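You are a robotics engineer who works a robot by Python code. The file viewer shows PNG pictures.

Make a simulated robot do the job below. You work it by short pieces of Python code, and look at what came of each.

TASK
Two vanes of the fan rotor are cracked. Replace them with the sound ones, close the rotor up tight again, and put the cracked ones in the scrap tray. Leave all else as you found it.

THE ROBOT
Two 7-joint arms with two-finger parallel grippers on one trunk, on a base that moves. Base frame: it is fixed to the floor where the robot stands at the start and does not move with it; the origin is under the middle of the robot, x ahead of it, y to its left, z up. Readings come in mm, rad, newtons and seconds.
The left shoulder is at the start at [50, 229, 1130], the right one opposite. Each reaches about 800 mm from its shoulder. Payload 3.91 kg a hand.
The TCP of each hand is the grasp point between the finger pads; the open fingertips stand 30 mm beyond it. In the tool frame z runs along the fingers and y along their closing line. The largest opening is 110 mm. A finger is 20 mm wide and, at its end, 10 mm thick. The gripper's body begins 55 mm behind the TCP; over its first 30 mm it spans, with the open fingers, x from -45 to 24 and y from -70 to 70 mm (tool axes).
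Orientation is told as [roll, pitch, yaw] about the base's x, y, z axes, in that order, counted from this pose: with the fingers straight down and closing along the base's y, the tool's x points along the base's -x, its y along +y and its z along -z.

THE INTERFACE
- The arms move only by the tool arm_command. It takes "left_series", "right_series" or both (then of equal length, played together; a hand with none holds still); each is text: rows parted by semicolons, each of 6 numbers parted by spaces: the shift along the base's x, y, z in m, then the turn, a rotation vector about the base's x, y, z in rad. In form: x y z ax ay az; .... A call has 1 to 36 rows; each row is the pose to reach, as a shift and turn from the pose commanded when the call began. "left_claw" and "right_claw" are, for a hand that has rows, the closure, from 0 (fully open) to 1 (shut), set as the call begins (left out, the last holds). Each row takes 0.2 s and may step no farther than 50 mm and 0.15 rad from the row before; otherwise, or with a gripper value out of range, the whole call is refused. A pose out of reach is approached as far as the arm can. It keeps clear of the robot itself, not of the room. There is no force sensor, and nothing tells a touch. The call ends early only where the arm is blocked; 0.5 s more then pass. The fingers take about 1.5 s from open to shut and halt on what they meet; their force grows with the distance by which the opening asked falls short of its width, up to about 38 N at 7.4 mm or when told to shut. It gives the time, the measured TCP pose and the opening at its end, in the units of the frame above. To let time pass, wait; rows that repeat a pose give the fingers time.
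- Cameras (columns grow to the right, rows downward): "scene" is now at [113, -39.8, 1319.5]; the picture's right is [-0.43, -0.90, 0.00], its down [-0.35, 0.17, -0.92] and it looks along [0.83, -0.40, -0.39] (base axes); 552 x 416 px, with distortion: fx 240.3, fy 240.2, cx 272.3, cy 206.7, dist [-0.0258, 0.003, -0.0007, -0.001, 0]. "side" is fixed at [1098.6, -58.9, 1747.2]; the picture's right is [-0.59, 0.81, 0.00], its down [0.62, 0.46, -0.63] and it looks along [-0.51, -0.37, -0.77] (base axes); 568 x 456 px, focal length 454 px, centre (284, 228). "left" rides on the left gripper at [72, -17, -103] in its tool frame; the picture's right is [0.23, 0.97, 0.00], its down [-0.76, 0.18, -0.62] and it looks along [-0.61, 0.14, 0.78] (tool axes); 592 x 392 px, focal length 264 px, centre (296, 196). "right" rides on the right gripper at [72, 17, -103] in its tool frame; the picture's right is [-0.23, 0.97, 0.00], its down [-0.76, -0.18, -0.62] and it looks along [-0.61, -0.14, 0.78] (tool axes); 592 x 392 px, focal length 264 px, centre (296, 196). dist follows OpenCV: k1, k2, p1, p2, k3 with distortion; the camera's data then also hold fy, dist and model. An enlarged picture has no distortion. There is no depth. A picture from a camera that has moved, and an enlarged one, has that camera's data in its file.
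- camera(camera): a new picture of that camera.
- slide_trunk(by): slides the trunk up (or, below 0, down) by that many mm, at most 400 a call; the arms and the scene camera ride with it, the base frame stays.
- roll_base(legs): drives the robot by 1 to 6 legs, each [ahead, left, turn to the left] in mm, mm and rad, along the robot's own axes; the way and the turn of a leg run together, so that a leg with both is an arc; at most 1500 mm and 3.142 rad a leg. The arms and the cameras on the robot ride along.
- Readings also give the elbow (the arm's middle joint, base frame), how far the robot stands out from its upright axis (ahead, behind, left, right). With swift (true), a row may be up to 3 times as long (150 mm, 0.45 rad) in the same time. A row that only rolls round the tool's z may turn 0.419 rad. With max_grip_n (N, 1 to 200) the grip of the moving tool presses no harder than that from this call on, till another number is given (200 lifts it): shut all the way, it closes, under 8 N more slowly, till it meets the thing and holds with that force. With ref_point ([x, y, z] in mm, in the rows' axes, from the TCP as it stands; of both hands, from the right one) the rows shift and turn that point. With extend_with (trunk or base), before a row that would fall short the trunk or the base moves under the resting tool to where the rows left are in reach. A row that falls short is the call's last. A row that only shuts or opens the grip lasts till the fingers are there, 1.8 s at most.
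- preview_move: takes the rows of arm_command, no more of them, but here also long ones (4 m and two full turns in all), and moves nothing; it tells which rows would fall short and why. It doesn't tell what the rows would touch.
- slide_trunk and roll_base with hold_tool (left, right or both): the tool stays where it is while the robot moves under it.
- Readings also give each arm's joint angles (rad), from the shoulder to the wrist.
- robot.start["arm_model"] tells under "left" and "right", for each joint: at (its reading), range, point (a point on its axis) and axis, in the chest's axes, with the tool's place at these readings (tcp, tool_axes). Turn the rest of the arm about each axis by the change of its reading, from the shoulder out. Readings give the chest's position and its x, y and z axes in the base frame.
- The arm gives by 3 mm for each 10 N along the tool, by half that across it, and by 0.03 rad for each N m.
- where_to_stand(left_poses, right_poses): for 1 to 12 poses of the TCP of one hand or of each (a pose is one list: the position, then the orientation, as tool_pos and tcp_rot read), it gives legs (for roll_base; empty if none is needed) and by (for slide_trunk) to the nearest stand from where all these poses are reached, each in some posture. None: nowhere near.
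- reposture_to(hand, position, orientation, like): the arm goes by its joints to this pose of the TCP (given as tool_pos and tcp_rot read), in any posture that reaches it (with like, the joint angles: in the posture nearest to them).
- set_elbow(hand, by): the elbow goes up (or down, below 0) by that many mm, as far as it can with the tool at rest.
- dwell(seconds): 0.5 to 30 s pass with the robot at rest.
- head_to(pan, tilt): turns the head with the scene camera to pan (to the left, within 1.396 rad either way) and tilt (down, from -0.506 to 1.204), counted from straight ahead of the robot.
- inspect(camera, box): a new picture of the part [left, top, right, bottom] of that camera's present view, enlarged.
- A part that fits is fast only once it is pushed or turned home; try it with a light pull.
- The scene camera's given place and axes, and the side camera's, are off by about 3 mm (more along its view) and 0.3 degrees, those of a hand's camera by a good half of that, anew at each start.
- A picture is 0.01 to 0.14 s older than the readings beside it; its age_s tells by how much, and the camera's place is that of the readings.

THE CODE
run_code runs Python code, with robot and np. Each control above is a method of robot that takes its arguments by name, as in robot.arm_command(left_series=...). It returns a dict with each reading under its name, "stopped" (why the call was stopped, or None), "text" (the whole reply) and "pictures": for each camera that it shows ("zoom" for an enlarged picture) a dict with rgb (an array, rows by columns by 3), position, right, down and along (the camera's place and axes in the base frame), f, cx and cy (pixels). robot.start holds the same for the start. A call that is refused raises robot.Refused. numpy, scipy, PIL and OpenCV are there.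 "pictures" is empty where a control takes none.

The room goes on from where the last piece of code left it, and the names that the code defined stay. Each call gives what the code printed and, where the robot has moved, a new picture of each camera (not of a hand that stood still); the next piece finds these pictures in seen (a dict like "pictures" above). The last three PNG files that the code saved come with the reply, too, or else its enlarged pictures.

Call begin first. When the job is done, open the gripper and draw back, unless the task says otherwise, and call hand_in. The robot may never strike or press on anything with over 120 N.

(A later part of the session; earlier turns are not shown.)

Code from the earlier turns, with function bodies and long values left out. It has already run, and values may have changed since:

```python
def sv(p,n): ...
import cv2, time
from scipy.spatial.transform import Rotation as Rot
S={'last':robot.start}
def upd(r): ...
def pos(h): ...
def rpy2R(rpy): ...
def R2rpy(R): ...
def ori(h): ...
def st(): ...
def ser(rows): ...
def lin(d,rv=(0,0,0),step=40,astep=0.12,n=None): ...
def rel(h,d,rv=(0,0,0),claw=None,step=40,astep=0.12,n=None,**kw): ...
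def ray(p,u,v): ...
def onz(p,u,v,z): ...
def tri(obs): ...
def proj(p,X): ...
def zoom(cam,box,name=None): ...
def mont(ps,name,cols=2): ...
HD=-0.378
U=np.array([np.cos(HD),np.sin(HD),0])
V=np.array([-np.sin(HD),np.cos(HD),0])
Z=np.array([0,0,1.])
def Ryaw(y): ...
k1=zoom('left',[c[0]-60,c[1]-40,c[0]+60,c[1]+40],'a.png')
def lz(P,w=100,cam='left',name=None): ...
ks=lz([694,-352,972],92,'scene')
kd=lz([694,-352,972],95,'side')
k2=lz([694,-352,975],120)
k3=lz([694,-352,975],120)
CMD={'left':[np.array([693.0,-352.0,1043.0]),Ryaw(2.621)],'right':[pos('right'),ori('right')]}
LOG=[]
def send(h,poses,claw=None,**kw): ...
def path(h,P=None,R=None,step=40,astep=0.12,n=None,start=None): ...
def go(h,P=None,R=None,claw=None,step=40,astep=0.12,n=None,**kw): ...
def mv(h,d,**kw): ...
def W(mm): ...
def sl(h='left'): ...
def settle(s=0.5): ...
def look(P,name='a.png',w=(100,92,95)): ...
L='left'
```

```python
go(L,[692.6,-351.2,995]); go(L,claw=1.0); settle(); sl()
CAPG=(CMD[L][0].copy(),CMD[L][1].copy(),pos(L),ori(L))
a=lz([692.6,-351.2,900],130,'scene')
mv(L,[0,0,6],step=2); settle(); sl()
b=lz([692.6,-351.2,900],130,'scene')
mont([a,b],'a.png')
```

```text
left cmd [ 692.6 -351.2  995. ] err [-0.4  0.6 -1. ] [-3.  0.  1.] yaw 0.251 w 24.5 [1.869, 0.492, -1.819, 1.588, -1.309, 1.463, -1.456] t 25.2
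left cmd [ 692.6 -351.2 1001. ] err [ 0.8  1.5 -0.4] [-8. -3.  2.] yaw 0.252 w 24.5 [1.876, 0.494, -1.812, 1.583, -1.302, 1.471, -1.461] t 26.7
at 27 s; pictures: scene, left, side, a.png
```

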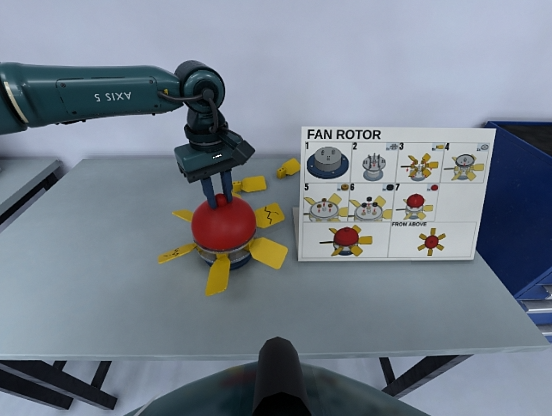

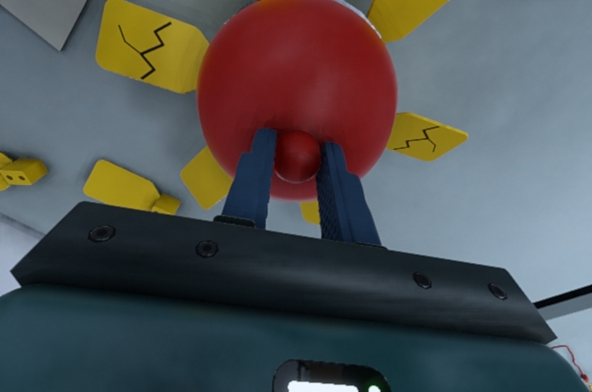

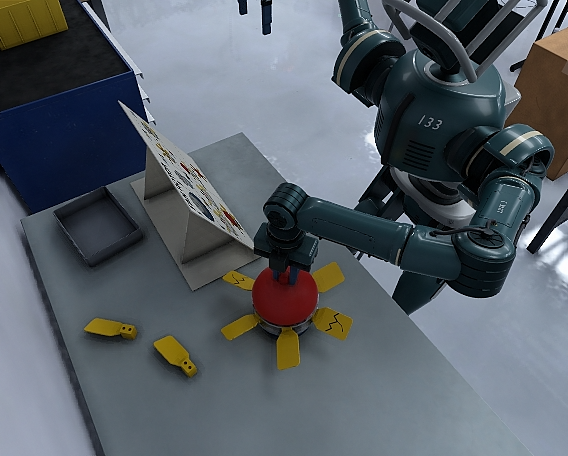

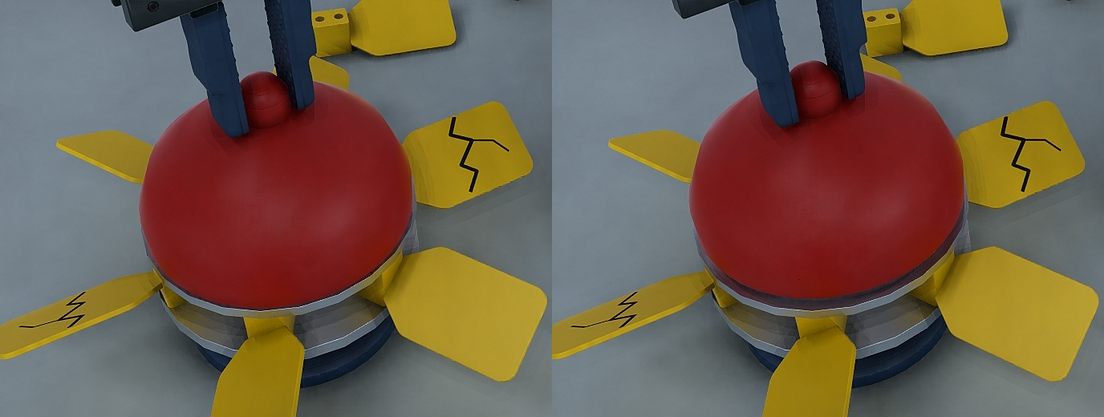

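```python
C=np.array([692.6,-351.2,0])
def T(u,v,z): return C+U*u+V*v+Z*z
mv(L,[0,0,60],step=15)
go(L,T(0,330,1061),step=30); settle(); sl()
s3=lz(T(0,0,900),92,'scene','a.png'); d3=lz(T(0,0,900),95,'side','b.png')
```

```text
left cmd [ 814.4  -44.5 1061. ] err [-0.2  2.8  2.3] [-8. -1.  2.] yaw 0.252 w 24.5 [2.026, 1.098, -1.834, 1.365, -1.395, 1.751, -2.25] t 31.1
at 31 s; pictures: scene, left, side, a.png, b.png
```

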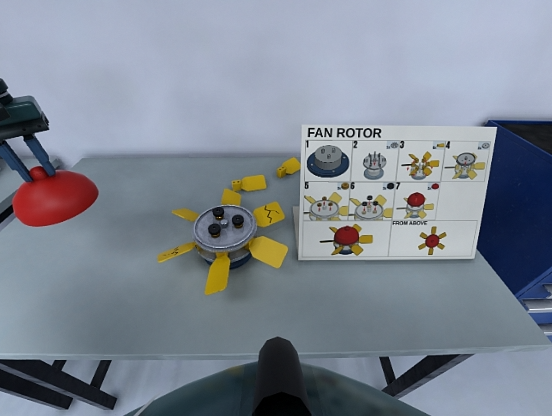

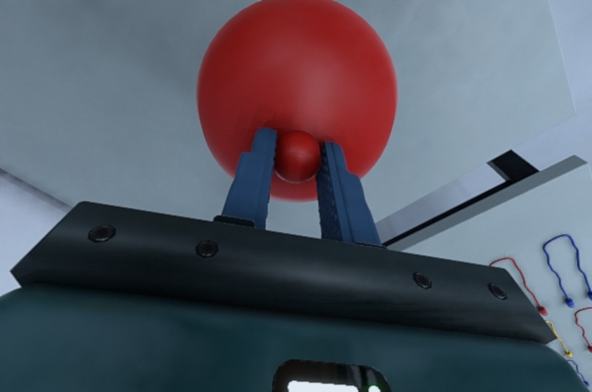

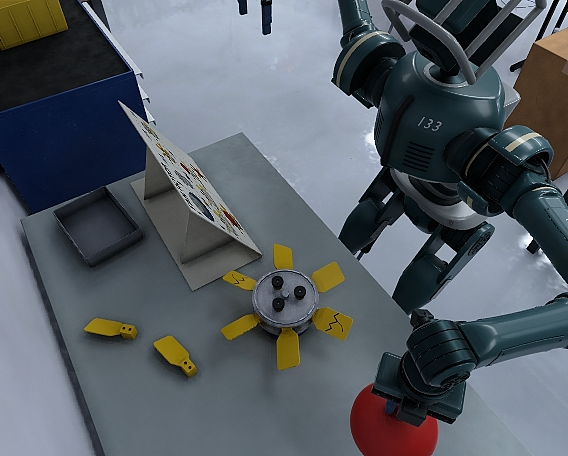

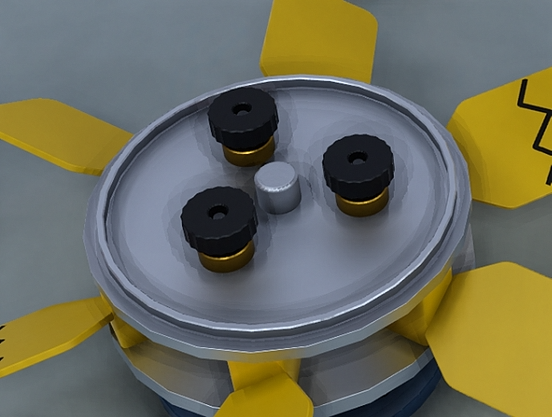

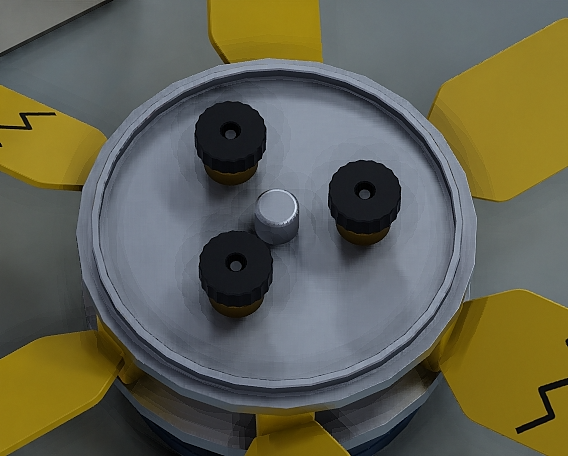

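```python
for a,b in [((241,107),(235,262)),((358,158),(230,130)),((217,212),(365,190)),((277,177),(276,207))]:
    print(tri([(s3,*a),(d3,*b)]))
def circ(c,r,n=90):
    t=np.linspace(0,2*np.pi,n); return np.array(c,float)+r*np.stack([np.cos(t),np.sin(t),0*t],1)
def over(p,curves,sc=1):
    im=cv2.resize(p['rgb'],None,fx=sc,fy=sc,interpolation=cv2.INTER_CUBIC).copy()
    for c in curves:
        q=(proj(p,c)+0.0)*sc
        cv2.polylines(im,[np.round(q*16).astype(np.int32)],False,(0,255,0),1,cv2.LINE_AA,4)
    return im
a=lz([595,-495,822],92,'scene'); b=lz([595,-495,822],95,'side')
c=lz([917,-435,835],92,'scene'); d=lz([917,-435,835],95,'side')
mont([a,b,c,d],'a.png'); q=[a,b,c,d]
```

```text
(array([ 724.9, -347.9,  925.3]), [0.2, 0.2])
(array([ 682.3, -381.8,  924.1]), [0.2, 0.2])
(array([ 674.3, -328.3,  924.4]), [0.1, 0.1])
(array([ 693.7, -353. ,  914.6]), [0.1, 0.1])
at 31 s; pictures: a.png
```

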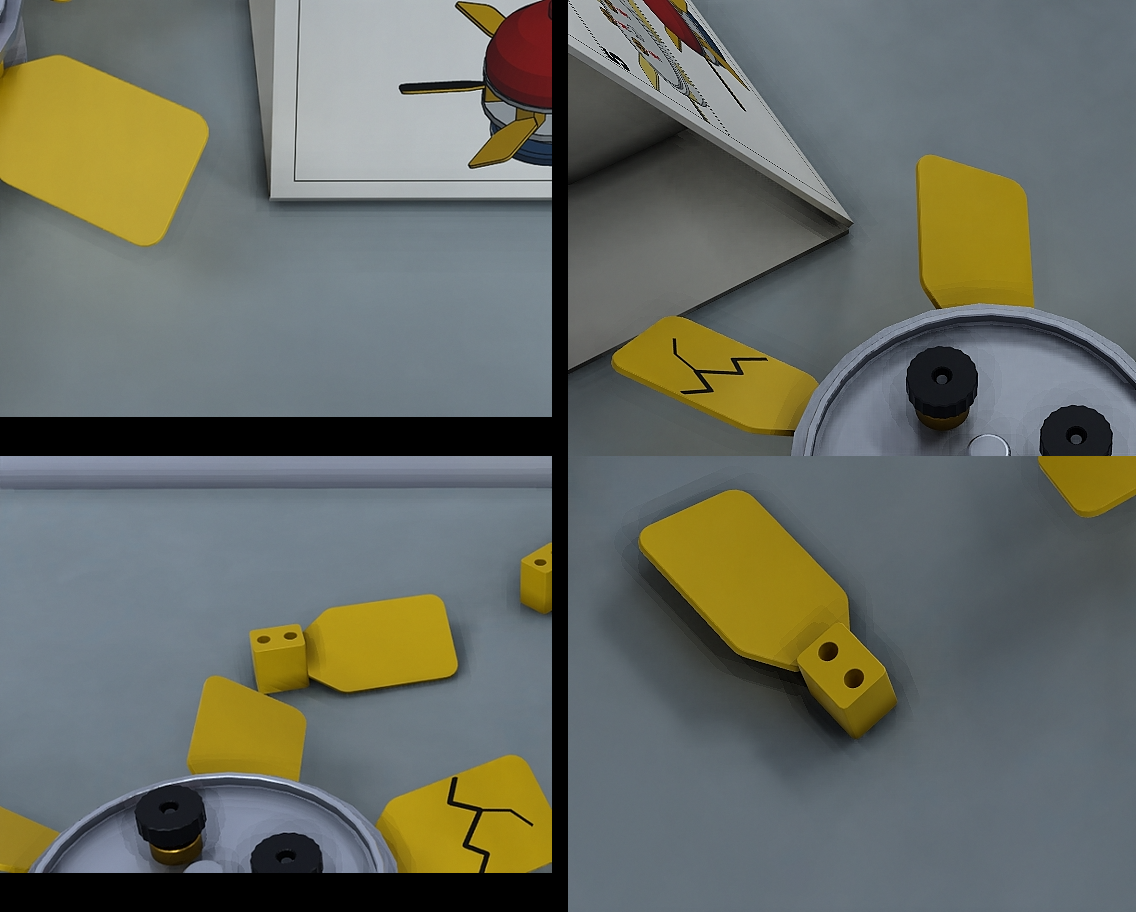

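```python
print('card base',tri([(q[0],274,205),(q[1],281,234)]),'card face',tri([(q[0],271,198),(q[1],285,224)]))
print('B holes',tri([(q[2],263.5,183.5),(q[3],285.5,222.5)]),tri([(q[2],290.5,179.5),(q[3],260,195.5)]))
print('B top near-left corner',tri([(q[2],251,189),(q[3],318,212)]),'bottom',tri([(q[2],258,237),(q[3],329,247)]))
c0=[693.7,-352.8]
cs=[circ(c0+[898.5],72),circ(c0+[903],66),circ(c0+[892.5],72)]
mont([over(s3,cs,2),over(d3,cs,2)],'a.png')
```

```text
card base (array([ 596.7, -495.9,  819.9]), [0.4, 0.4]) card face (array([ 595.6, -493.9,  827.2]), [0.0, 0.0])
B holes (array([ 918.5, -429.2,  852.1]), [0.4, 0.4]) (array([ 916.6, -443.2,  852.1]), [0.5, 0.5])
B top near-left corner (array([ 910.1, -420.9,  856.5]), [0.3, 0.3]) bottom (array([ 910.5, -421.4,  825.2]), [0.1, 0.1])
at 31 s; pictures: none, as the robot has not moved
```

View /workdir/runs/start0/a.png

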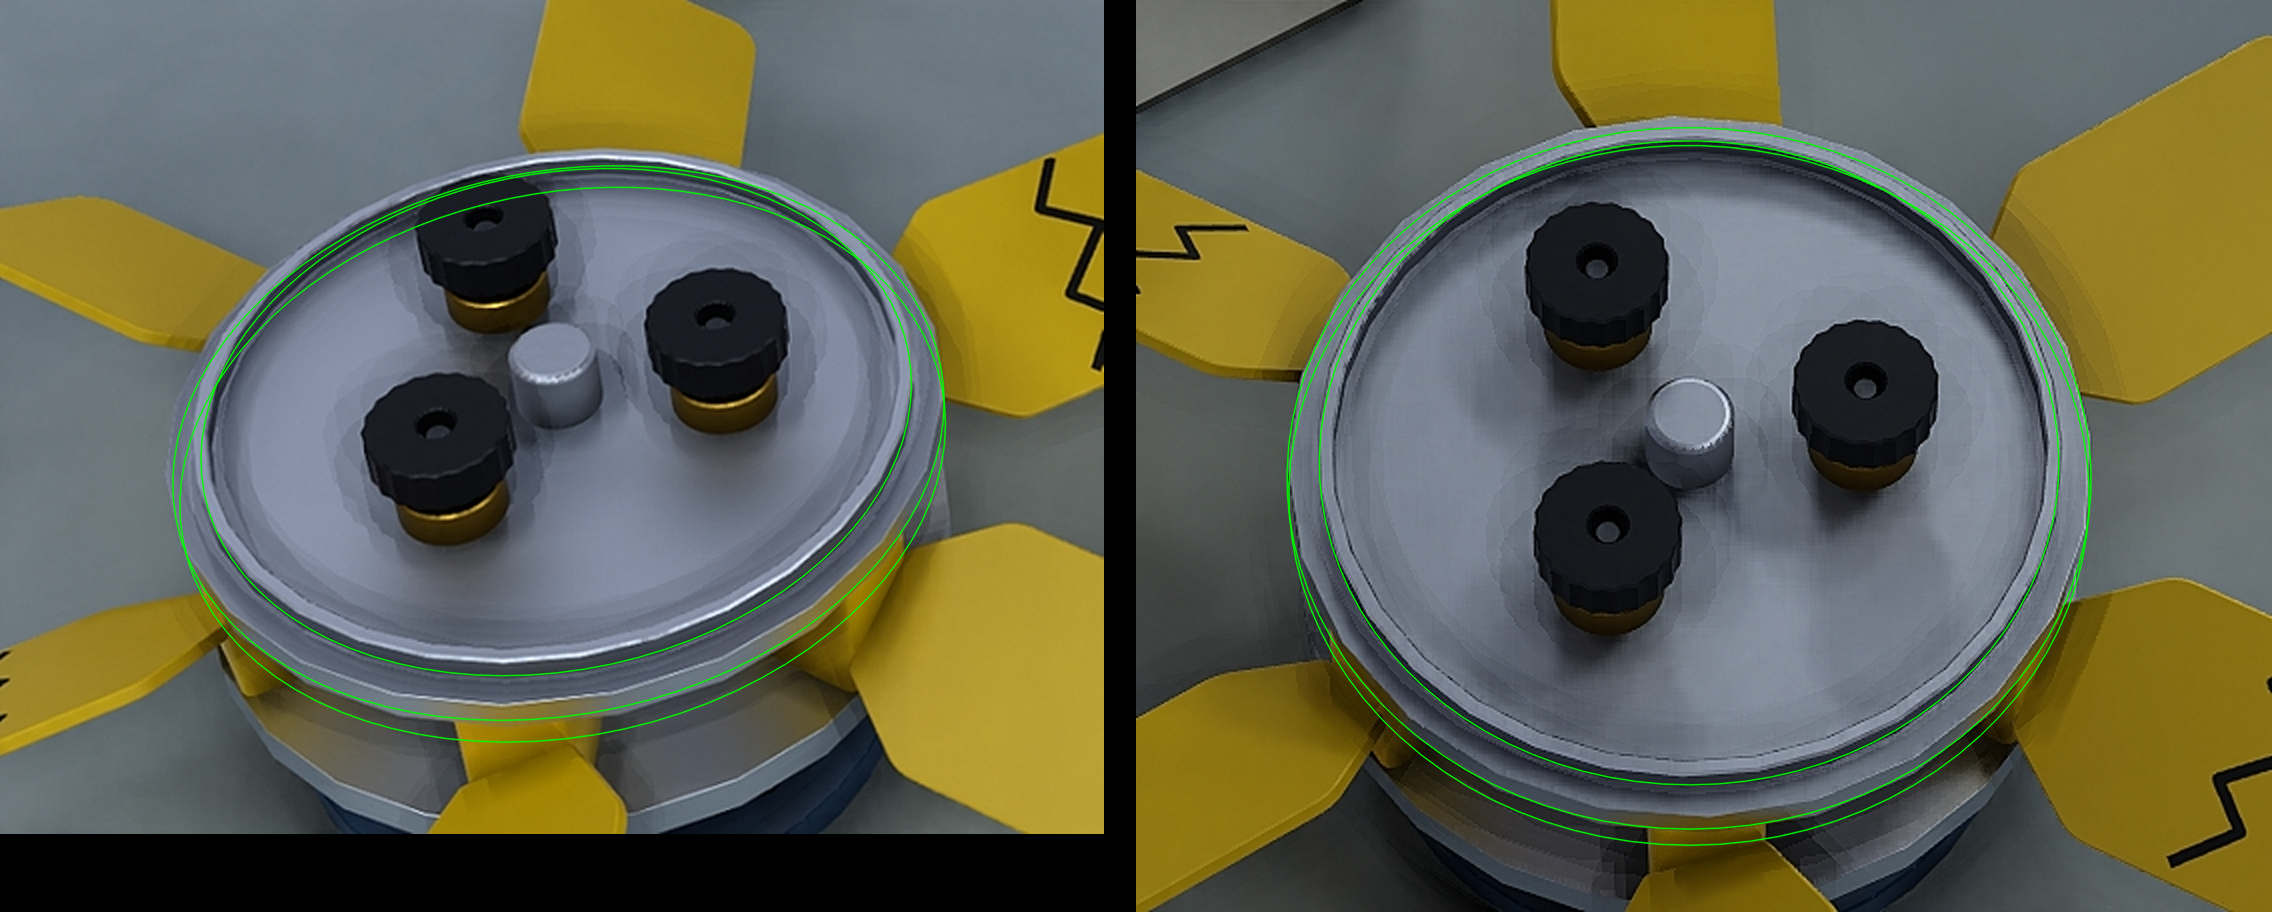

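```python
go(L,T(-20,420,1000),step=30); go(L,T(-20,420,925),step=20); sl()
for z in (917,914,912):
    go(L,T(-20,420,z),step=3); settle(); sl()
o=look(T(-20,420,850),w=(300,130,95))
```

```text
left cmd [829.   46.5 925. ] err [-0.4  0.1  0.6] [-8. -1.  2.] yaw 0.252 w 24.5 [1.803, 1.246, -1.934, 1.293, -1.454, 1.452, -2.478] t 33.5
left cmd [829.   46.5 917. ] err [ 0.4  1.3 -0.2] [-8. -1.  2.] yaw 0.252 w 24.5 [1.784, 1.241, -1.936, 1.283, -1.452, 1.431, -2.485] t 35.0
left cmd [829.   46.5 914. ] err [-0.1  1.3  0.2] [-5. -0.  2.] yaw 0.252 w 24.5 [1.777, 1.239, -1.937, 1.283, -1.452, 1.422, -2.484] t 35.9
left cmd [829.   46.5 912. ] err [ 0.3 -1.6  2.2] [-5. -0.  2.] yaw 0.252 w 24.5 [1.775, 1.239, -1.936, 1.285, -1.454, 1.422, -2.48] t 36.9
at 37 s; pictures: scene, left, side, a.png
```

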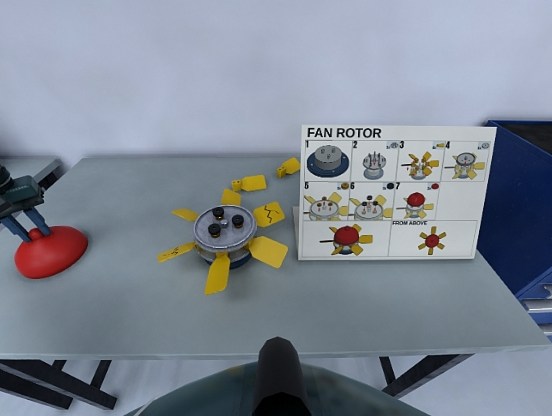

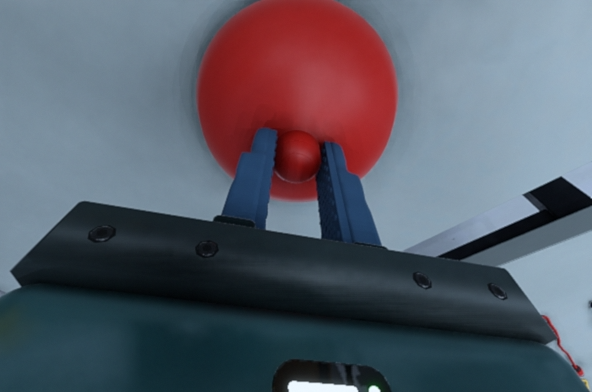

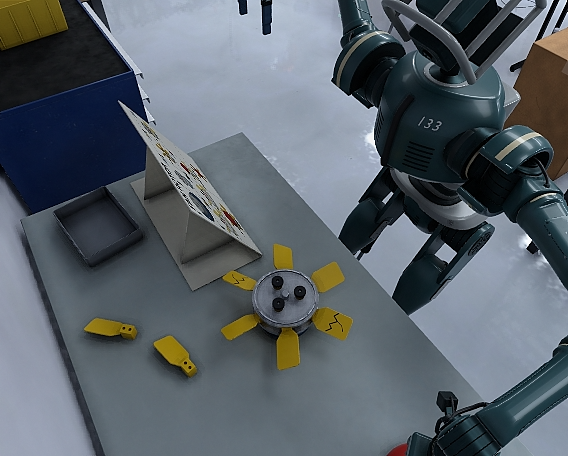

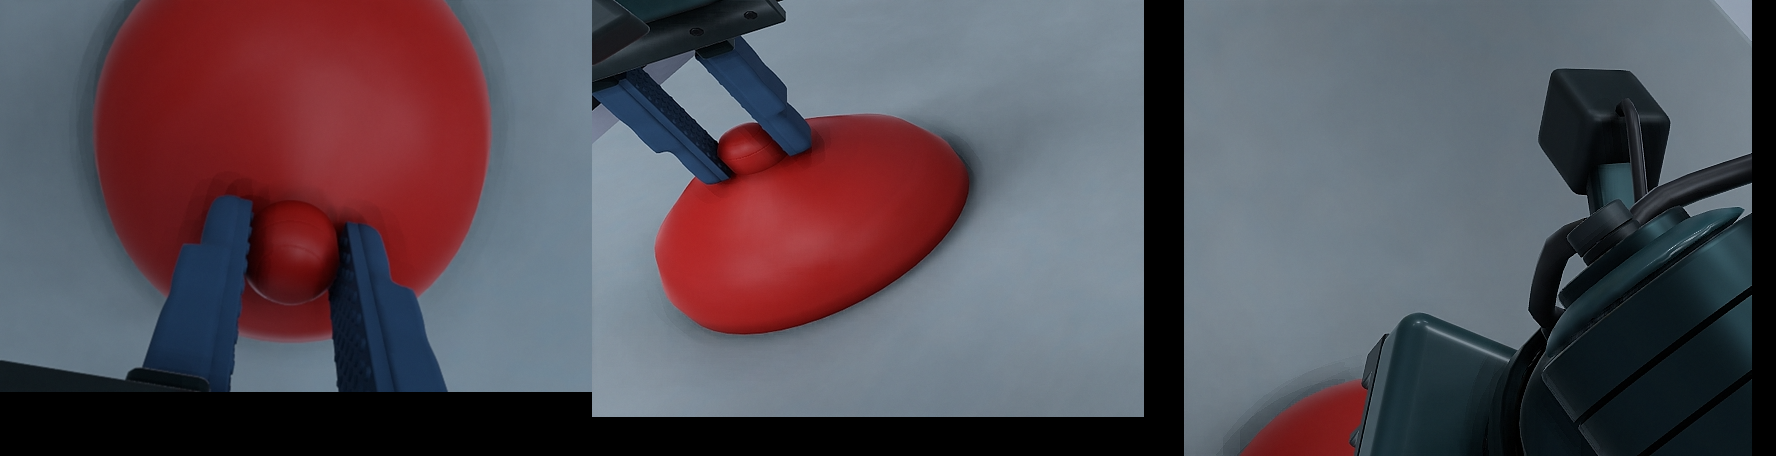

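```python
go(L,T(-20,420,913.5),claw=W(45)); settle(); CAPT=(CMD[L][0].copy(),CMD[L][1].copy())
go(L,T(-20,420,1010),step=30)
go(L,T(0,0,1010),step=40,claw=W(100))
CAL=[]
def snap(P,w=130):
    settle(0.5)
    p=lz(P,w,'left'); p['cmd']=(CMD[L][0].copy(),CMD[L][1].copy()); p['meas']=(pos(L),ori(L)); p['q']=np.array(S['last']['left_joint angles']); p['w']=S['last']['left_grip_width']
    return p
for y,z in [(-0.7,975),(0.25,975),(1.2,975),(2.15,975),(3.1,975),(4.05,975)]:
    go(L,T(0,0,z),y,astep=0.14); CAL.append(snap(T(0,0,922),170)); sl()
mont(CAL,'a.png',3)
```

```text
left cmd [ 692.6 -351.2  975. ] err [-0.3  1.5 -0.6] [-5.  5. -5.] yaw -0.705 w 100.1 [1.794, 0.506, -1.766, 1.595, -1.374, 1.477, -2.398] t 44.6
left cmd [ 692.6 -351.2  975. ] err [1.7 1.6 1.3] [-5. -2. -5.] yaw 0.245 w 100.1 [1.831, 0.497, -1.815, 1.595, -1.346, 1.447, -1.454] t 46.8
left cmd [ 692.6 -351.2  975. ] err [ 1.  -0.4  1.3] [ 0.  0. -1.] yaw 1.199 w 100.1 [1.874, 0.478, -1.878, 1.588, -1.3, 1.407, -0.513] t 49.0
left cmd [ 692.6 -351.2  975. ] err [-0.6  1.7  0.6] [-2. -0. -3.] yaw 2.147 w 100.1 [1.927, 0.466, -1.957, 1.595, -1.253, 1.354, 0.422] t 51.4
left cmd [ 692.6 -351.2  975. ] err [ 0.2  1.7 -0.5] [ 7. -1. -4.] yaw 3.096 w 100.1 [1.993, 0.429, -2.054, 1.585, -1.178, 1.295, 1.344] t 53.6
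left cmd [ 692.6 -351.2  975. ] err [-0.1 -1.1  0.7] [ 2.  5. -1.] yaw -2.234 w 100.1 [2.073, 0.389, -2.173, 1.585, -1.077, 1.215, 2.251] t 56.0
at 56 s; pictures: scene, left, side, a.png
```

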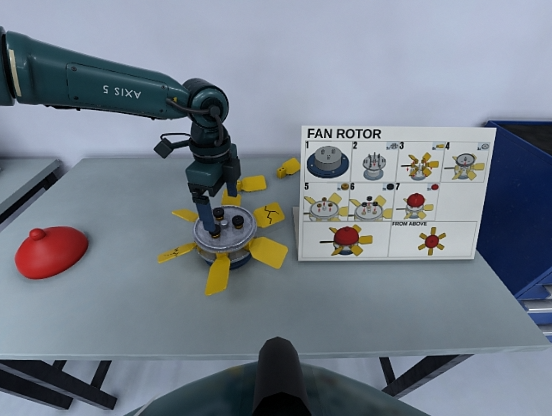

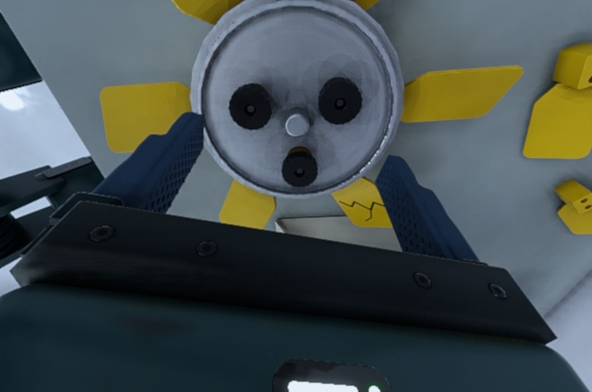

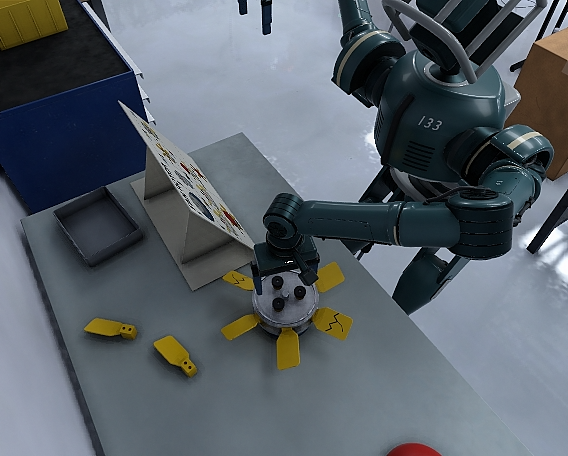

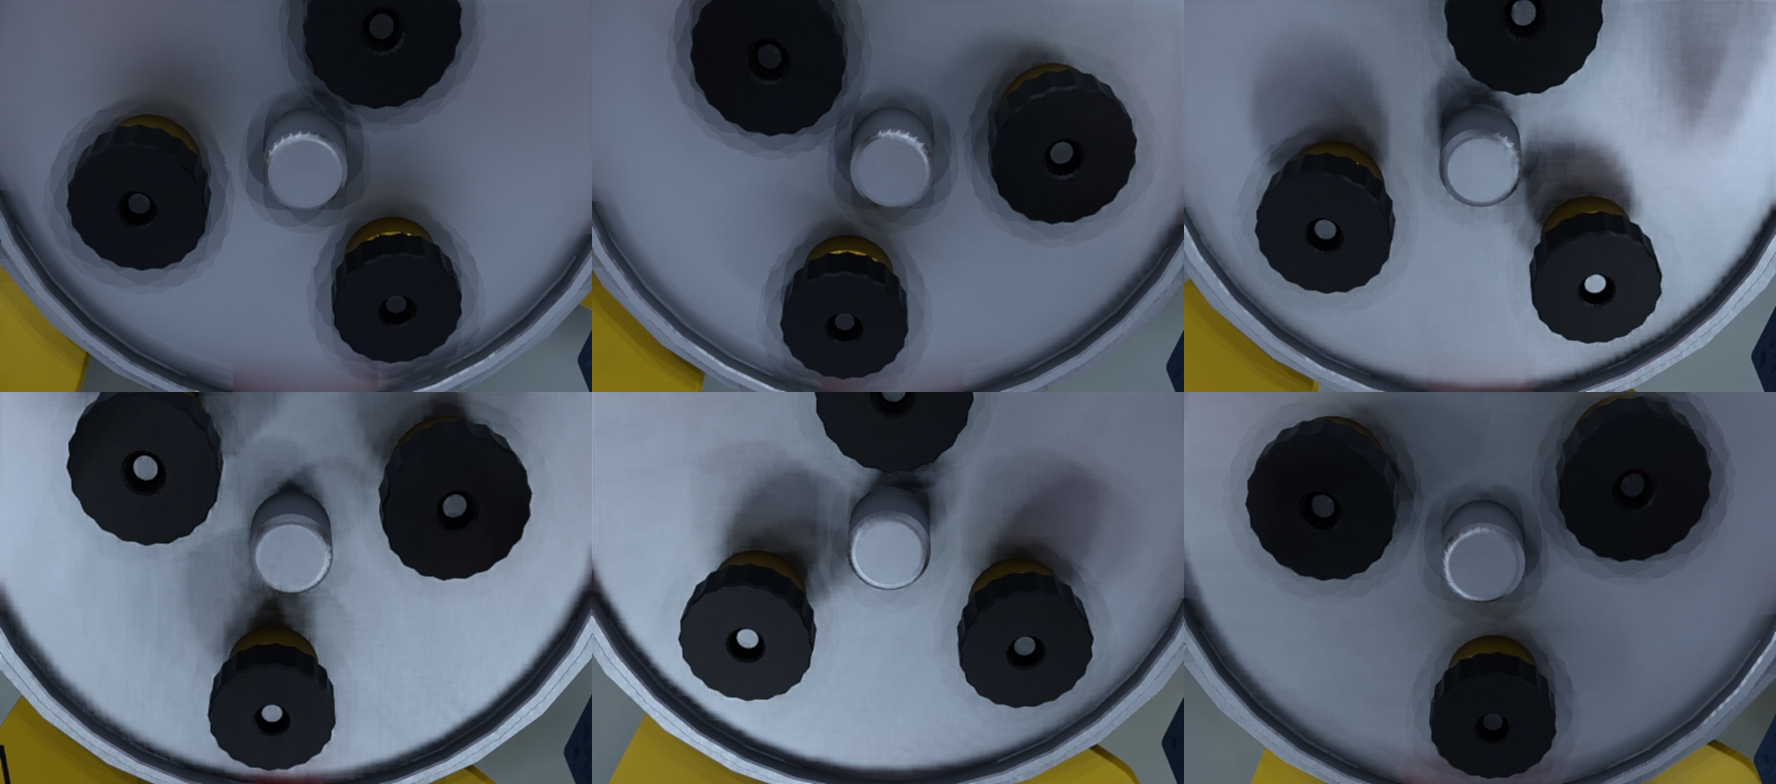

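```python
for y,z in [(3.6,1040),(2.0,1040),(0.4,1040),(-0.6,960),(0.8,960),(2.5,960)]:
    go(L,T(0,0,z),y,astep=0.14); CAL.append(snap(T(0,0,922),200 if z<1000 else 140)); sl()
ST=np.array([[724.0,-346.5,922],[681.3,-380.2,922],[673.2,-326.8,922]])
def disc(p,X,rad=2.0,search=3.0):
    c=proj(p,X); z=(np.array(X)-p['position'])@p['along']; s=p['f']/z
    g=cv2.GaussianBlur(p['rgb'].astype(np.float32).mean(2),(0,0),1.0)
    Hh,Ww=g.shape
    if not(s*3<c[0]<Ww-s*3 and s*3<c[1]<Hh-s*3): return None
    yy,xx=np.mgrid[:Hh,:Ww]
    gb=cv2.GaussianBlur(g,(0,0),s*rad*0.5)
    m=(xx-c[0])**2+(yy-c[1])**2<(search*s)**2
    k=np.argmax(np.where(m,gb,-1)); y0,x0=np.unravel_index(k,g.shape)
    m2=(xx-x0)**2+(yy-y0)**2<(rad*1.6*s)**2
    th=(g[y0,x0]+np.percentile(g[m2],15))/2
    n,lab=cv2.connectedComponents(((g>th)&m2).astype(np.uint8))
    mm=lab==lab[y0,x0]
    return np.array([xx[mm].mean()+.5,yy[mm].mean()+.5]),np.sqrt(mm.sum()/np.pi)/s
OBS=[]
for i,p in enumerate(CAL):
    for j in range(3):
        d=disc(p,ST[j])
        if d: OBS.append((i,j,d[0])); print(i,j,d[0].round(1),round(d[1],2),(d[0]-proj(p,ST[j])).round(1))
mont(CAL[6:],'a.png',3)
```

```text
left cmd [ 692.6 -351.2 1040. ] err [ 2.1 -0.5 -0.2] [-0.  1.  0.] yaw -2.683 w 100.1 [2.126, 0.419, -2.049, 1.541, -1.051, 1.384, 1.794] t 57.6
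left cmd [ 692.6 -351.2 1040. ] err [-0.3 -0.4  0.8] [ 1. -3. -2.] yaw 1.998 w 100.1 [2.002, 0.469, -1.866, 1.552, -1.189, 1.496, 0.253] t 60.9
left cmd [ 692.6 -351.2 1040. ] err [-0.7  1.2 -0.7] [-7. -1. -3.] yaw 0.397 w 100.1 [1.892, 0.494, -1.707, 1.548, -1.29, 1.59, -1.321] t 64.2
left cmd [ 692.6 -351.2  960. ] err [-0.3  0.5  0.2] [-2.  5.  2.] yaw -0.598 w 100.1 [1.723, 0.51, -1.719, 1.597, -1.433, 1.492, -2.283] t 66.6
left cmd [ 692.6 -351.2  960. ] err [0.1 0.9 2.3] [-4.  1. -1.] yaw 0.799 w 100.1 [1.777, 0.499, -1.791, 1.597, -1.393, 1.443, -0.892] t 69.5
left cmd [ 692.6 -351.2  960. ] err [-0.2  0.2  1. ] [-1. -3.  1.] yaw 2.501 w 100.1 [1.841, 0.482, -1.878, 1.595, -1.335, 1.389, 0.798] t 73.0
0 0 [395.1 299.7] 2.52 [  5.9 -16.7]
0 1 [139.4 203.3] 1.94 [11.  -8.6]
0 2 [381.5  26.3] 2.03 [ 7.3 -9.2]
1 0 [253.  317.4] 2.41 [  7.9 -16.7]
1 1 [177.7  56.3] 2.0 [  6.4 -10.5]
1 2 [469.7 152.8] 2.0 [  4.3 -12.5]
2 0 [141.4 229.4] 1.95 [  3.  -10.4]
2 1 [339.6  12.5] 2.1 [ -0.8 -13.3]
2 2 [411.4 283.7] 1.97 [  1.  -10.8]
3 0 [145.5  75.9] 2.07 [ -0.8 -14.8]
3 1 [454.6 114. ] 1.99 [ -4.6 -19.2]
3 2 [272.  321.2] 1.92 [ -1.3 -15.9]
4 0 [302.    3.9] 1.19 [ -2.  -14.7]
4 1 [432.7 253.6] 1.99 [  1.8 -20.2]
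4 2 [155.7 246.4] 2.0 [ -0.3 -17.9]
5 0 [448.7  93.1] 1.96 [-0.7 -7.4]
5 1 [309.6 324.1] 2.61 [  4.7 -13.8]
5 2 [139.1 113.9] 1.94 [ 5.2 -7.1]
6 0 [384.8  40.3] 2.1 [ 0.3 -3.6]
6 1 [370.3 320.2] 1.97 [ 3.6 -7. ]
6 2 [139.5 189. ] 2.05 [ 5.1 -5.1]
7 0 [153.9 104.6] 2.12 [ 5.5 -9.4]
7 1 [439.   97.5] 2.09 [  1.6 -13.7]
7 2 [301.4 332. ] 2.01 [  3.8 -11.7]
8 0 [226.9 324.2] 1.97 [ 1.6 -7. ]
8 1 [201.   47.4] 2.07 [-1.7 -3.9]
8 2 [451.5 183.7] 2.06 [-2.4 -6.4]
9 0 [367.1 293.4] 2.68 [  1.5 -15.6]
9 1 [145.7 184.6] 2.4 [  7.  -11.1]
9 2 [384.7  52.7] 1.97 [ 1.4 -7.6]
10 0 [188.6 267.4] 1.96 [  5.3 -11.3]
10 1 [257.5  57.2] 2.08 [-8.4 16.1]
10 2 [435.9 230.4] 1.97 [  3. -12.]
11 0 [205.7  57.9] 2.0 [ 3.8 -2. ]
11 1 [454.1 183.2] 1.97 [ 0.3 -6.6]
11 2 [235.4 303.1] 1.87 [ 2.9 -5.2]
at 73 s; pictures: scene, left, side, a.png
```

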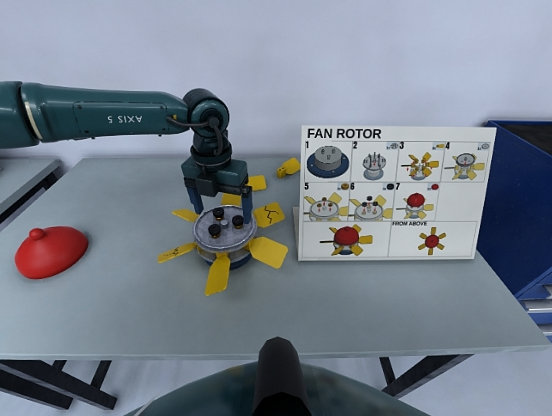

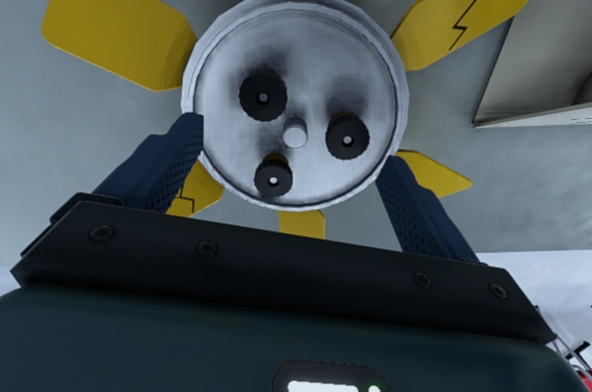

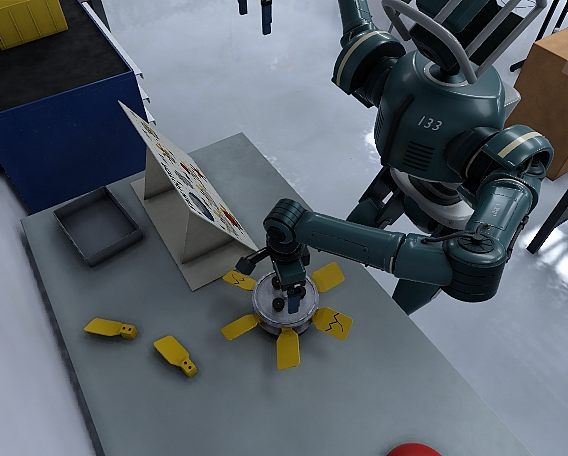

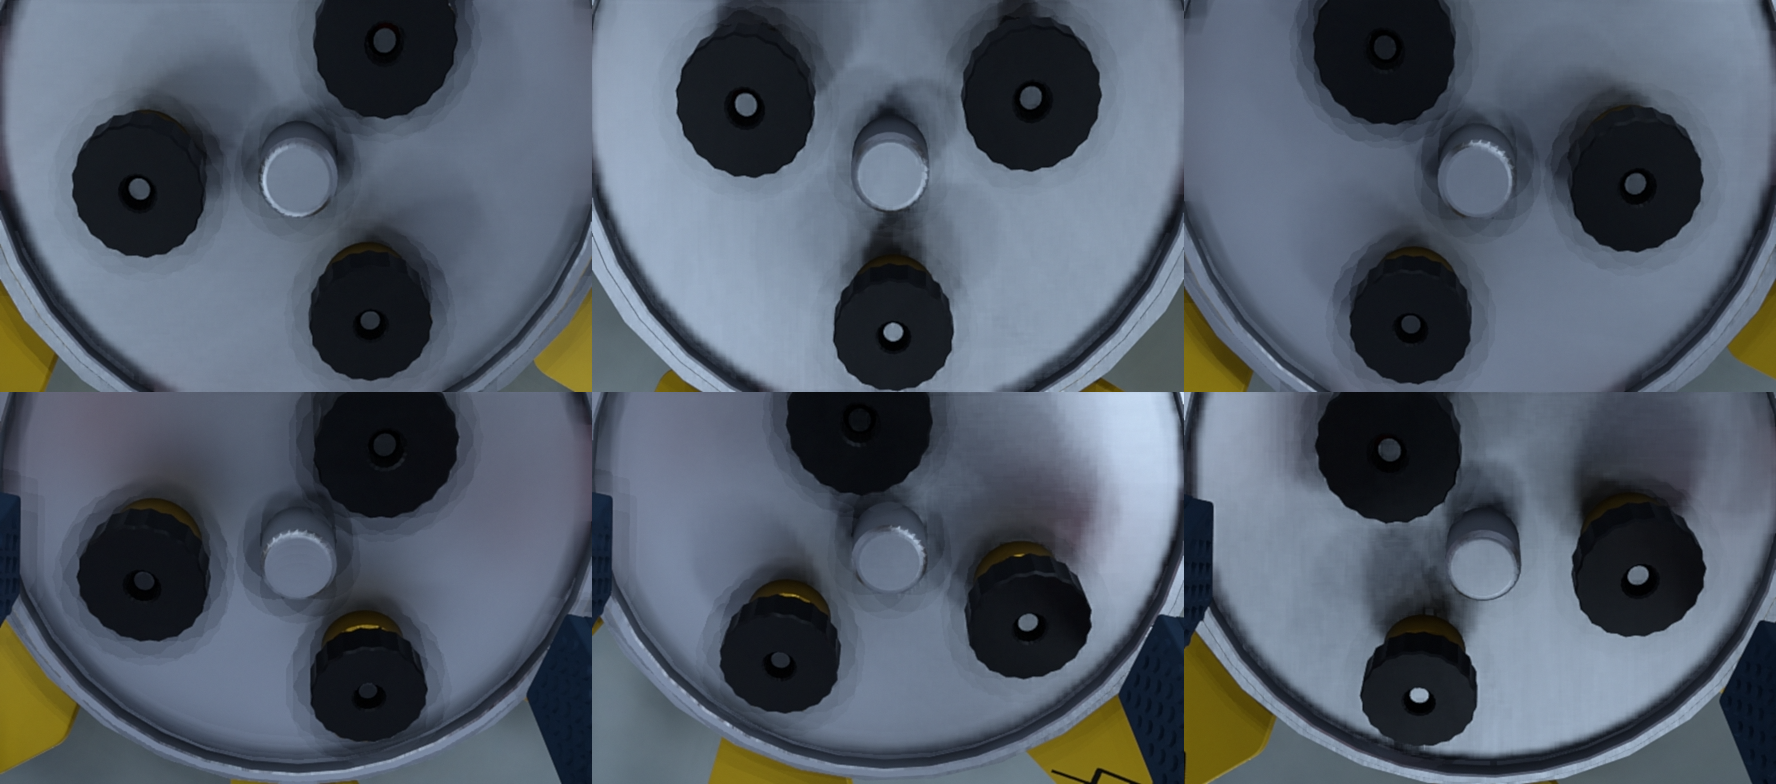

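```python
from scipy.optimize import least_squares
fix={(0,0):(396.5,304.5),(1,0):(253.5,322),(5,1):(309.5,329.5),(9,0):(368.5,299),(9,1):(145,188.5),(10,1):(267,27.5),(4,0):None}
OB=[(i,j,np.array(fix.get((i,j),u),float)) for i,j,u in OBS if fix.get((i,j),1) is not None]
def camR(p): return np.stack([p['right'],p['down'],p['along']],1)
def orth(M): u,s,v=np.linalg.svd(M); return u@v
Ms=[p['meas'][1].T@camR(p) for p in CAL]; MR=orth(np.mean(Ms,0))
ts=np.array([p['meas'][1].T@(p['position']-p['meas'][0]) for p in CAL]); print(ts.round(1),ts.mean(0),ts.std(0))
print(np.array([Rot.from_matrix(MR.T@orth(M)).as_rotvec()*1000 for M in Ms]).round(1))
Mt=np.array([72,-17,-103.])
def toolpose(p,src):
    if src=='pic':
        R=orth(camR(p))@MR.T; return p['position']-R@Mt,R
    if src=='mix':
        R=orth(camR(p))@MR.T; return p['cmd'][0],R
    return p[src]
def withpose(p,P,R,mt,mR):
    q=dict(p); Rc=R@mR; q['position']=P+R@mt; q['right'],q['down'],q['along']=Rc.T; return q
for src in('pic','cmd','meas','mix'):
    def f(x):
        mt=Mt+x[:3]; mR=MR@Rot.from_rotvec(x[3:6]/1000).as_matrix(); X=x[6:].reshape(3,3)
        r=[]
        for i,j,u in OB:
            q=withpose(CAL[i],*toolpose(CAL[i],src),mt,mR); z=(X[j]-q['position'])@q['along']
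            r+=list((proj(q,X[j])-u)*z/q['f']/0.4)
        return np.r_[r,x[:3]/1.5,x[3:6]/3]
    s=least_squares(f,np.r_[np.zeros(6),ST.ravel()])
    print(src,'rms mm',np.sqrt(np.mean(s.fun[:-6]**2))*0.4,s.x[:6].round(2),s.x[6:].reshape(3,3).round(2).tolist())
```

```text
[[  71.6  -16.7 -103. ]
 [  73.8  -17.1 -102.8]
 [  73.6  -16.9 -103.6]
 [  74.3  -17.1 -102. ]
 [  74.8  -15.4 -104.1]
 [  72.1  -16.6 -102.7]
 [  69.8  -17.1 -102.5]
 [  72.1  -16.9 -102.8]
 [  71.1  -18.7 -104.1]
 [  71.5  -16.8 -102.3]
 [  74.   -17.9 -102.9]
 [  72.4  -15.3 -102.4]] [  72.59003074  -16.89684091 -102.93610756] [1.4444665  0.88139546 0.65913312]
[[-0.7  3.5 -0.6]
 [ 1.8  2.7  0. ]
 [ 2.1 -0.2  1. ]
 [-0.9 -1.7 -0.6]
 [-1.4  0.4 -1.8]
 [ 0.5 -0.8  3.3]
 [-0.  -1.4 -0.9]
 [ 0.5  1.4 -1. ]
 [-1.2  1.1 -0.3]
 [ 1.3 -2.  -0.5]
 [ 0.7  0.2 -1.1]
 [-2.9 -3.3  2.5]]
pic rms mm 0.601779406909734 [-0.76 -0.61 -0.11  0.96  0.81  1.24] [[723.97, -346.36, 918.69], [681.81, -380.53, 917.99], [673.28, -326.67, 918.35]]
cmd rms mm 0.4922656879132795 [-1.7   0.48  0.   -0.68 -1.42 -1.16] [[723.17, -346.08, 921.85], [681.8, -379.67, 921.89], [673.37, -327.14, 921.97]]
meas rms mm 0.5774007248058454 [-1.79  1.89 -0.52 -6.81 -8.28 -6.95] [[722.74, -345.7, 926.93], [682.26, -378.48, 926.52], [673.92, -327.0, 926.89]]
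mix rms mm 0.49682978097133407 [-1.79  0.27 -0.08 -0.96  0.6   0.56] [[723.09, -346.22, 921.91], [681.68, -379.71, 922.04], [673.35, -327.18, 922.07]]
at 73 s; pictures: none, as the robot has not moved
```

```python
def rv(A,B): return Rot.from_matrix(A@B.T).as_rotvec()*1000
def priors(p,P,R):
    Pp,Rp=toolpose(p,'pic')
    return np.r_[(P-p['cmd'][0])/0.6,rv(R,p['cmd'][1])/4,(P-p['meas'][0])/0.9,rv(R,p['meas'][1])/1.5,(P-Pp)/0.8,rv(R,Rp)/1.5]
def f(x):
    mt=Mt+x[:3]; mR=MR@Rot.from_rotvec(x[3:6]/1000).as_matrix(); X=x[6:15].reshape(3,3); D=x[15:].reshape(-1,6)
    r=[];qs=[]
    for p,d in zip(CAL,D):
        P=p['cmd'][0]+d[:3];R=Rot.from_rotvec(d[3:]/1000).as_matrix()@p['cmd'][1]
        r+=list(priors(p,P,R)); qs.append(withpose(p,P,R,mt,mR))
    for i,j,u in OB:
        q=qs[i]; z=(ST[j]-q['position'])@q['along']
        r+=list((proj(q,X[j])-u)*z/q['f']/0.08)
    return np.r_[r,x[:3]/1.2,x[3:6]/2.5,(X[:,2]-X[:,2].mean())/0.05]
s=least_squares(f,np.r_[np.zeros(6),ST.ravel(),np.zeros(6*len(CAL))])
print(s.x[:6].round(2)); X=s.x[6:15].reshape(3,3); print(X.round(2),X.mean(0),np.linalg.norm(X-X.mean(0),axis=1))
print(s.x[15:].reshape(-1,6).round(1))
cov=np.linalg.inv(s.jac.T@s.jac); print(np.sqrt(np.diag(cov))[:15].round(2))
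print('img rms',np.sqrt(np.mean(s.fun[18*len(CAL):-9]**2))*0.08)
print('prior rms',np.sqrt(np.mean(s.fun[:18*len(CAL)].reshape(-1,6,3)**2,axis=(0,2))))
print(np.mean([l[2] for l in LOG],0),np.std([l[2] for l in LOG],0))
```

```text
[-1.31  0.43  0.07  1.69 -1.61 -1.32]
[[ 723.65 -346.    919.84]
 [ 681.83 -379.94  919.78]
 [ 673.33 -326.75  919.84]] [ 692.9382921  -350.89617032  919.81854402] [31.1017032  31.09720564 31.10680731]
[[-0.2  1.  -0.2 -4.2  3.6 -3.2]
 [ 0.4  0.9  0.9 -3.7 -0.7 -4.4]
 [ 0.5 -1.   0.5 -1.1  0.3 -1. ]
 [-0.2  0.7  0.1 -1.2 -0.4 -3.3]
 [ 0.6 -0.4 -0.2  6.4 -0.5 -3.1]
 [ 0.2 -0.4  0.2  2.2  3.5 -2.4]
 [ 0.3 -0.3 -0.6  0.4  1.4  0.5]
 [-0.4  0.3  0.6  1.2 -2.4 -1. ]
 [ 0.4  0.6  0.2 -6.  -1.3 -2.2]
 [-0.6  0.1 -0.1 -2.2  5.7  1.4]
 [ 0.4 -0.3  1.3 -3.9  0.3 -0.7]
 [-0.  -0.7  0.2 -0.3 -1.9 -0.9]]
[0.42 0.33 1.2  1.44 1.89 2.16 0.2  0.15 1.45 0.16 0.19 1.45 0.17 0.18
 1.45]
img rms 0.03399014302951707
prior rms [0.88429381 0.69182844 0.85915454 0.59482754 0.91710266 0.53042663]
[0.36231852 0.56215411 0.3       ] [0.6996239  1.06194864 1.02379107]
at 73 s; pictures: none, as the robot has not moved
```

```python
MT=Mt+s.x[:3]; MRc=MR@Rot.from_rotvec(s.x[3:6]/1000).as_matrix(); ST=X.copy(); C=np.r_[X.mean(0)[:2],0]
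go(L,T(0,0,965),0.25+0.0,astep=0.14); go(L,claw=1.0); settle()
TT=[]
for z in (952,949,947,945,944,943,942,941):
    go(L,T(0,0,z),step=3); p=snap(T(0,0,922),200); TT.append(p)
    print(z,'meas',p['meas'][0].round(1),'pic',toolpose(p,'pic')[0].round(1),p['q'],[None if disc(p,ST[j]) is None else disc(p,ST[j])[0].round(1) for j in (1,2)])
o=look(T(0,0,920))
go(L,T(0,0,960),step=10)
```

```text
952 meas [ 691.  -351.5  952.2] pic [ 692.7 -350.2  952.7] [ 1.726  0.506 -1.752  1.602 -1.436  1.457 -1.435] [array([183.1,  73.7]), array([464.1, 163.1])]
949 meas [ 692.7 -351.   949.6] pic [ 693.5 -351.2  949.3] [ 1.723  0.506 -1.754  1.6   -1.44   1.452 -1.435] [array([172.9,  69.5]), array([457.8, 159.6])]
947 meas [ 692.9 -351.4  946.4] pic [ 693.1 -350.7  947.5] [ 1.719  0.506 -1.756  1.602 -1.443  1.45  -1.435] [array([175.3,  70.5]), array([461.9, 160.9])]
945 meas [ 693.4 -348.8  946.2] pic [ 692.  -349.9  946.2] [ 1.716  0.51  -1.758  1.604 -1.445  1.447 -1.436] [array([176.9,  60.7]), array([467.9, 152.5])]
944 meas [ 693.5 -348.8  944.3] pic [ 692.1 -350.9  943.6] [ 1.714  0.51  -1.759  1.604 -1.447  1.445 -1.436] [array([169.6,  52.1]), array([463.6, 144.7])]
943 meas [ 692.6 -350.2  943. ] pic [ 691.7 -350.4  943.8] [ 1.712  0.508 -1.759  1.602 -1.449  1.443 -1.435] [array([176.4,  58.8]), array([470.8, 151. ])]
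942 meas [ 692.8 -350.9  942.8] pic [ 692.2 -351.4  942.4] [ 1.71   0.506 -1.759  1.602 -1.45   1.443 -1.435] [array([170.3,  57.5]), array([465.6, 150. ])]
941 meas [ 692.8 -350.9  942.8] pic [ 692.2 -351.5  942.5] [ 1.71   0.506 -1.759  1.602 -1.45   1.443 -1.435] [array([170.2,  57.5]), array([465.6, 150. ])]
at 88 s; pictures: scene, left, side, a.png
```

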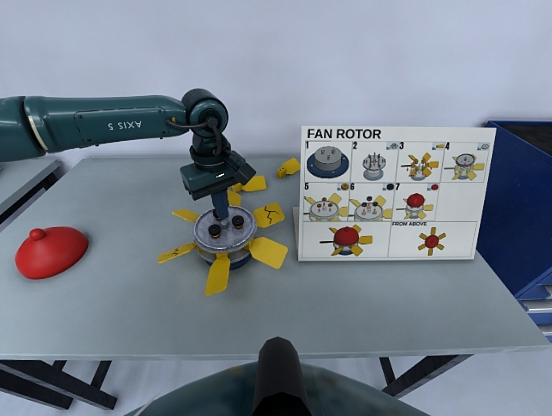

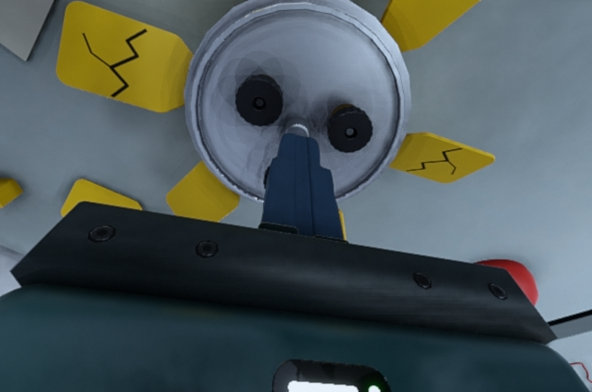

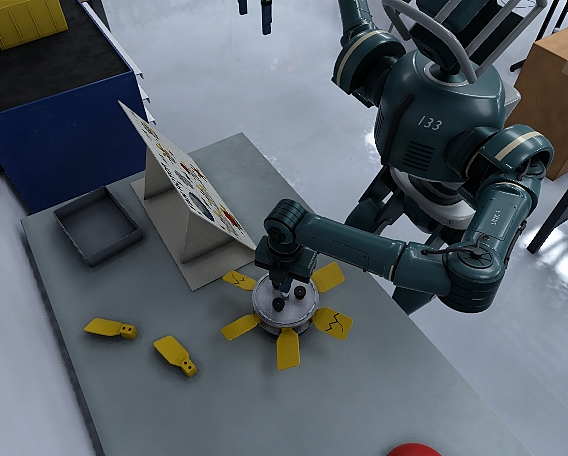

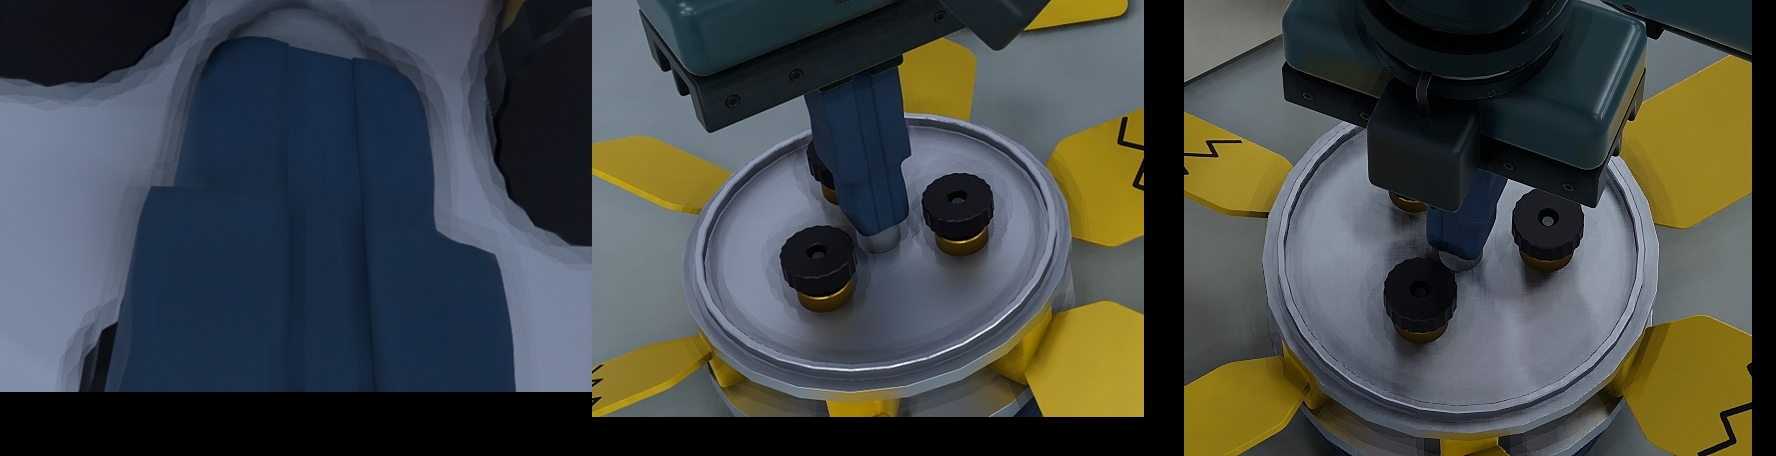

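```python
def yawof(h=L):
    return R2rpy(CMD[h][1])[2]
YAW={'v':0.25}
def spin(dy,dz=0,rate=0.3,claw=None,**kw):
    P0,Rc=CMD[L]; n=int(np.ceil(abs(dy)/rate))
    ps=[(P0+Z*dz*(i+1)/n,Rot.from_rotvec([0,0,dy*(i+1)/n]).as_matrix()@Rc) for i in range(n)]
    for i in range(0,n,36): r=send(L,ps[i:i+36],claw,**kw)
    return r
def at(j,z): return np.r_[ST[j][:2],z]
go(L,at(2,965),-0.85,claw=W(38)); settle()
go(L,at(2,944.5),step=8); settle(); sl()
o1=look(at(2,920),None)
go(L,claw=1.0); settle(); sl()
spin(1.1,0.2,rate=0.12); settle(); sl()
o2=look(at(2,920),None)
mont(o1+o2,'a.png',3)
```

```text
left cmd [ 673.3 -326.7  944.5] err [-1.6  1.3 -1.4] [ 1.  1. -2.] yaw -0.852 w 38.0 [1.717, 0.59, -1.742, 1.742, -1.466, 1.464, -2.471] t 92.7
left cmd [ 673.3 -326.7  944.5] err [-1.3  1.7 -1.4] [4. 0. 2.] yaw -0.848 w 23.8 [1.717, 0.59, -1.742, 1.742, -1.466, 1.464, -2.471] t 93.7
left cmd [ 673.3 -326.7  944.7] err [-1.4  1.4 -1.4] [ 0.  2. -1.] yaw 0.249 w 23.2 [1.721, 0.59, -1.763, 1.742, -1.463, 1.443, -1.377] t 96.5
at 97 s; pictures: scene, left, side, a.png
```

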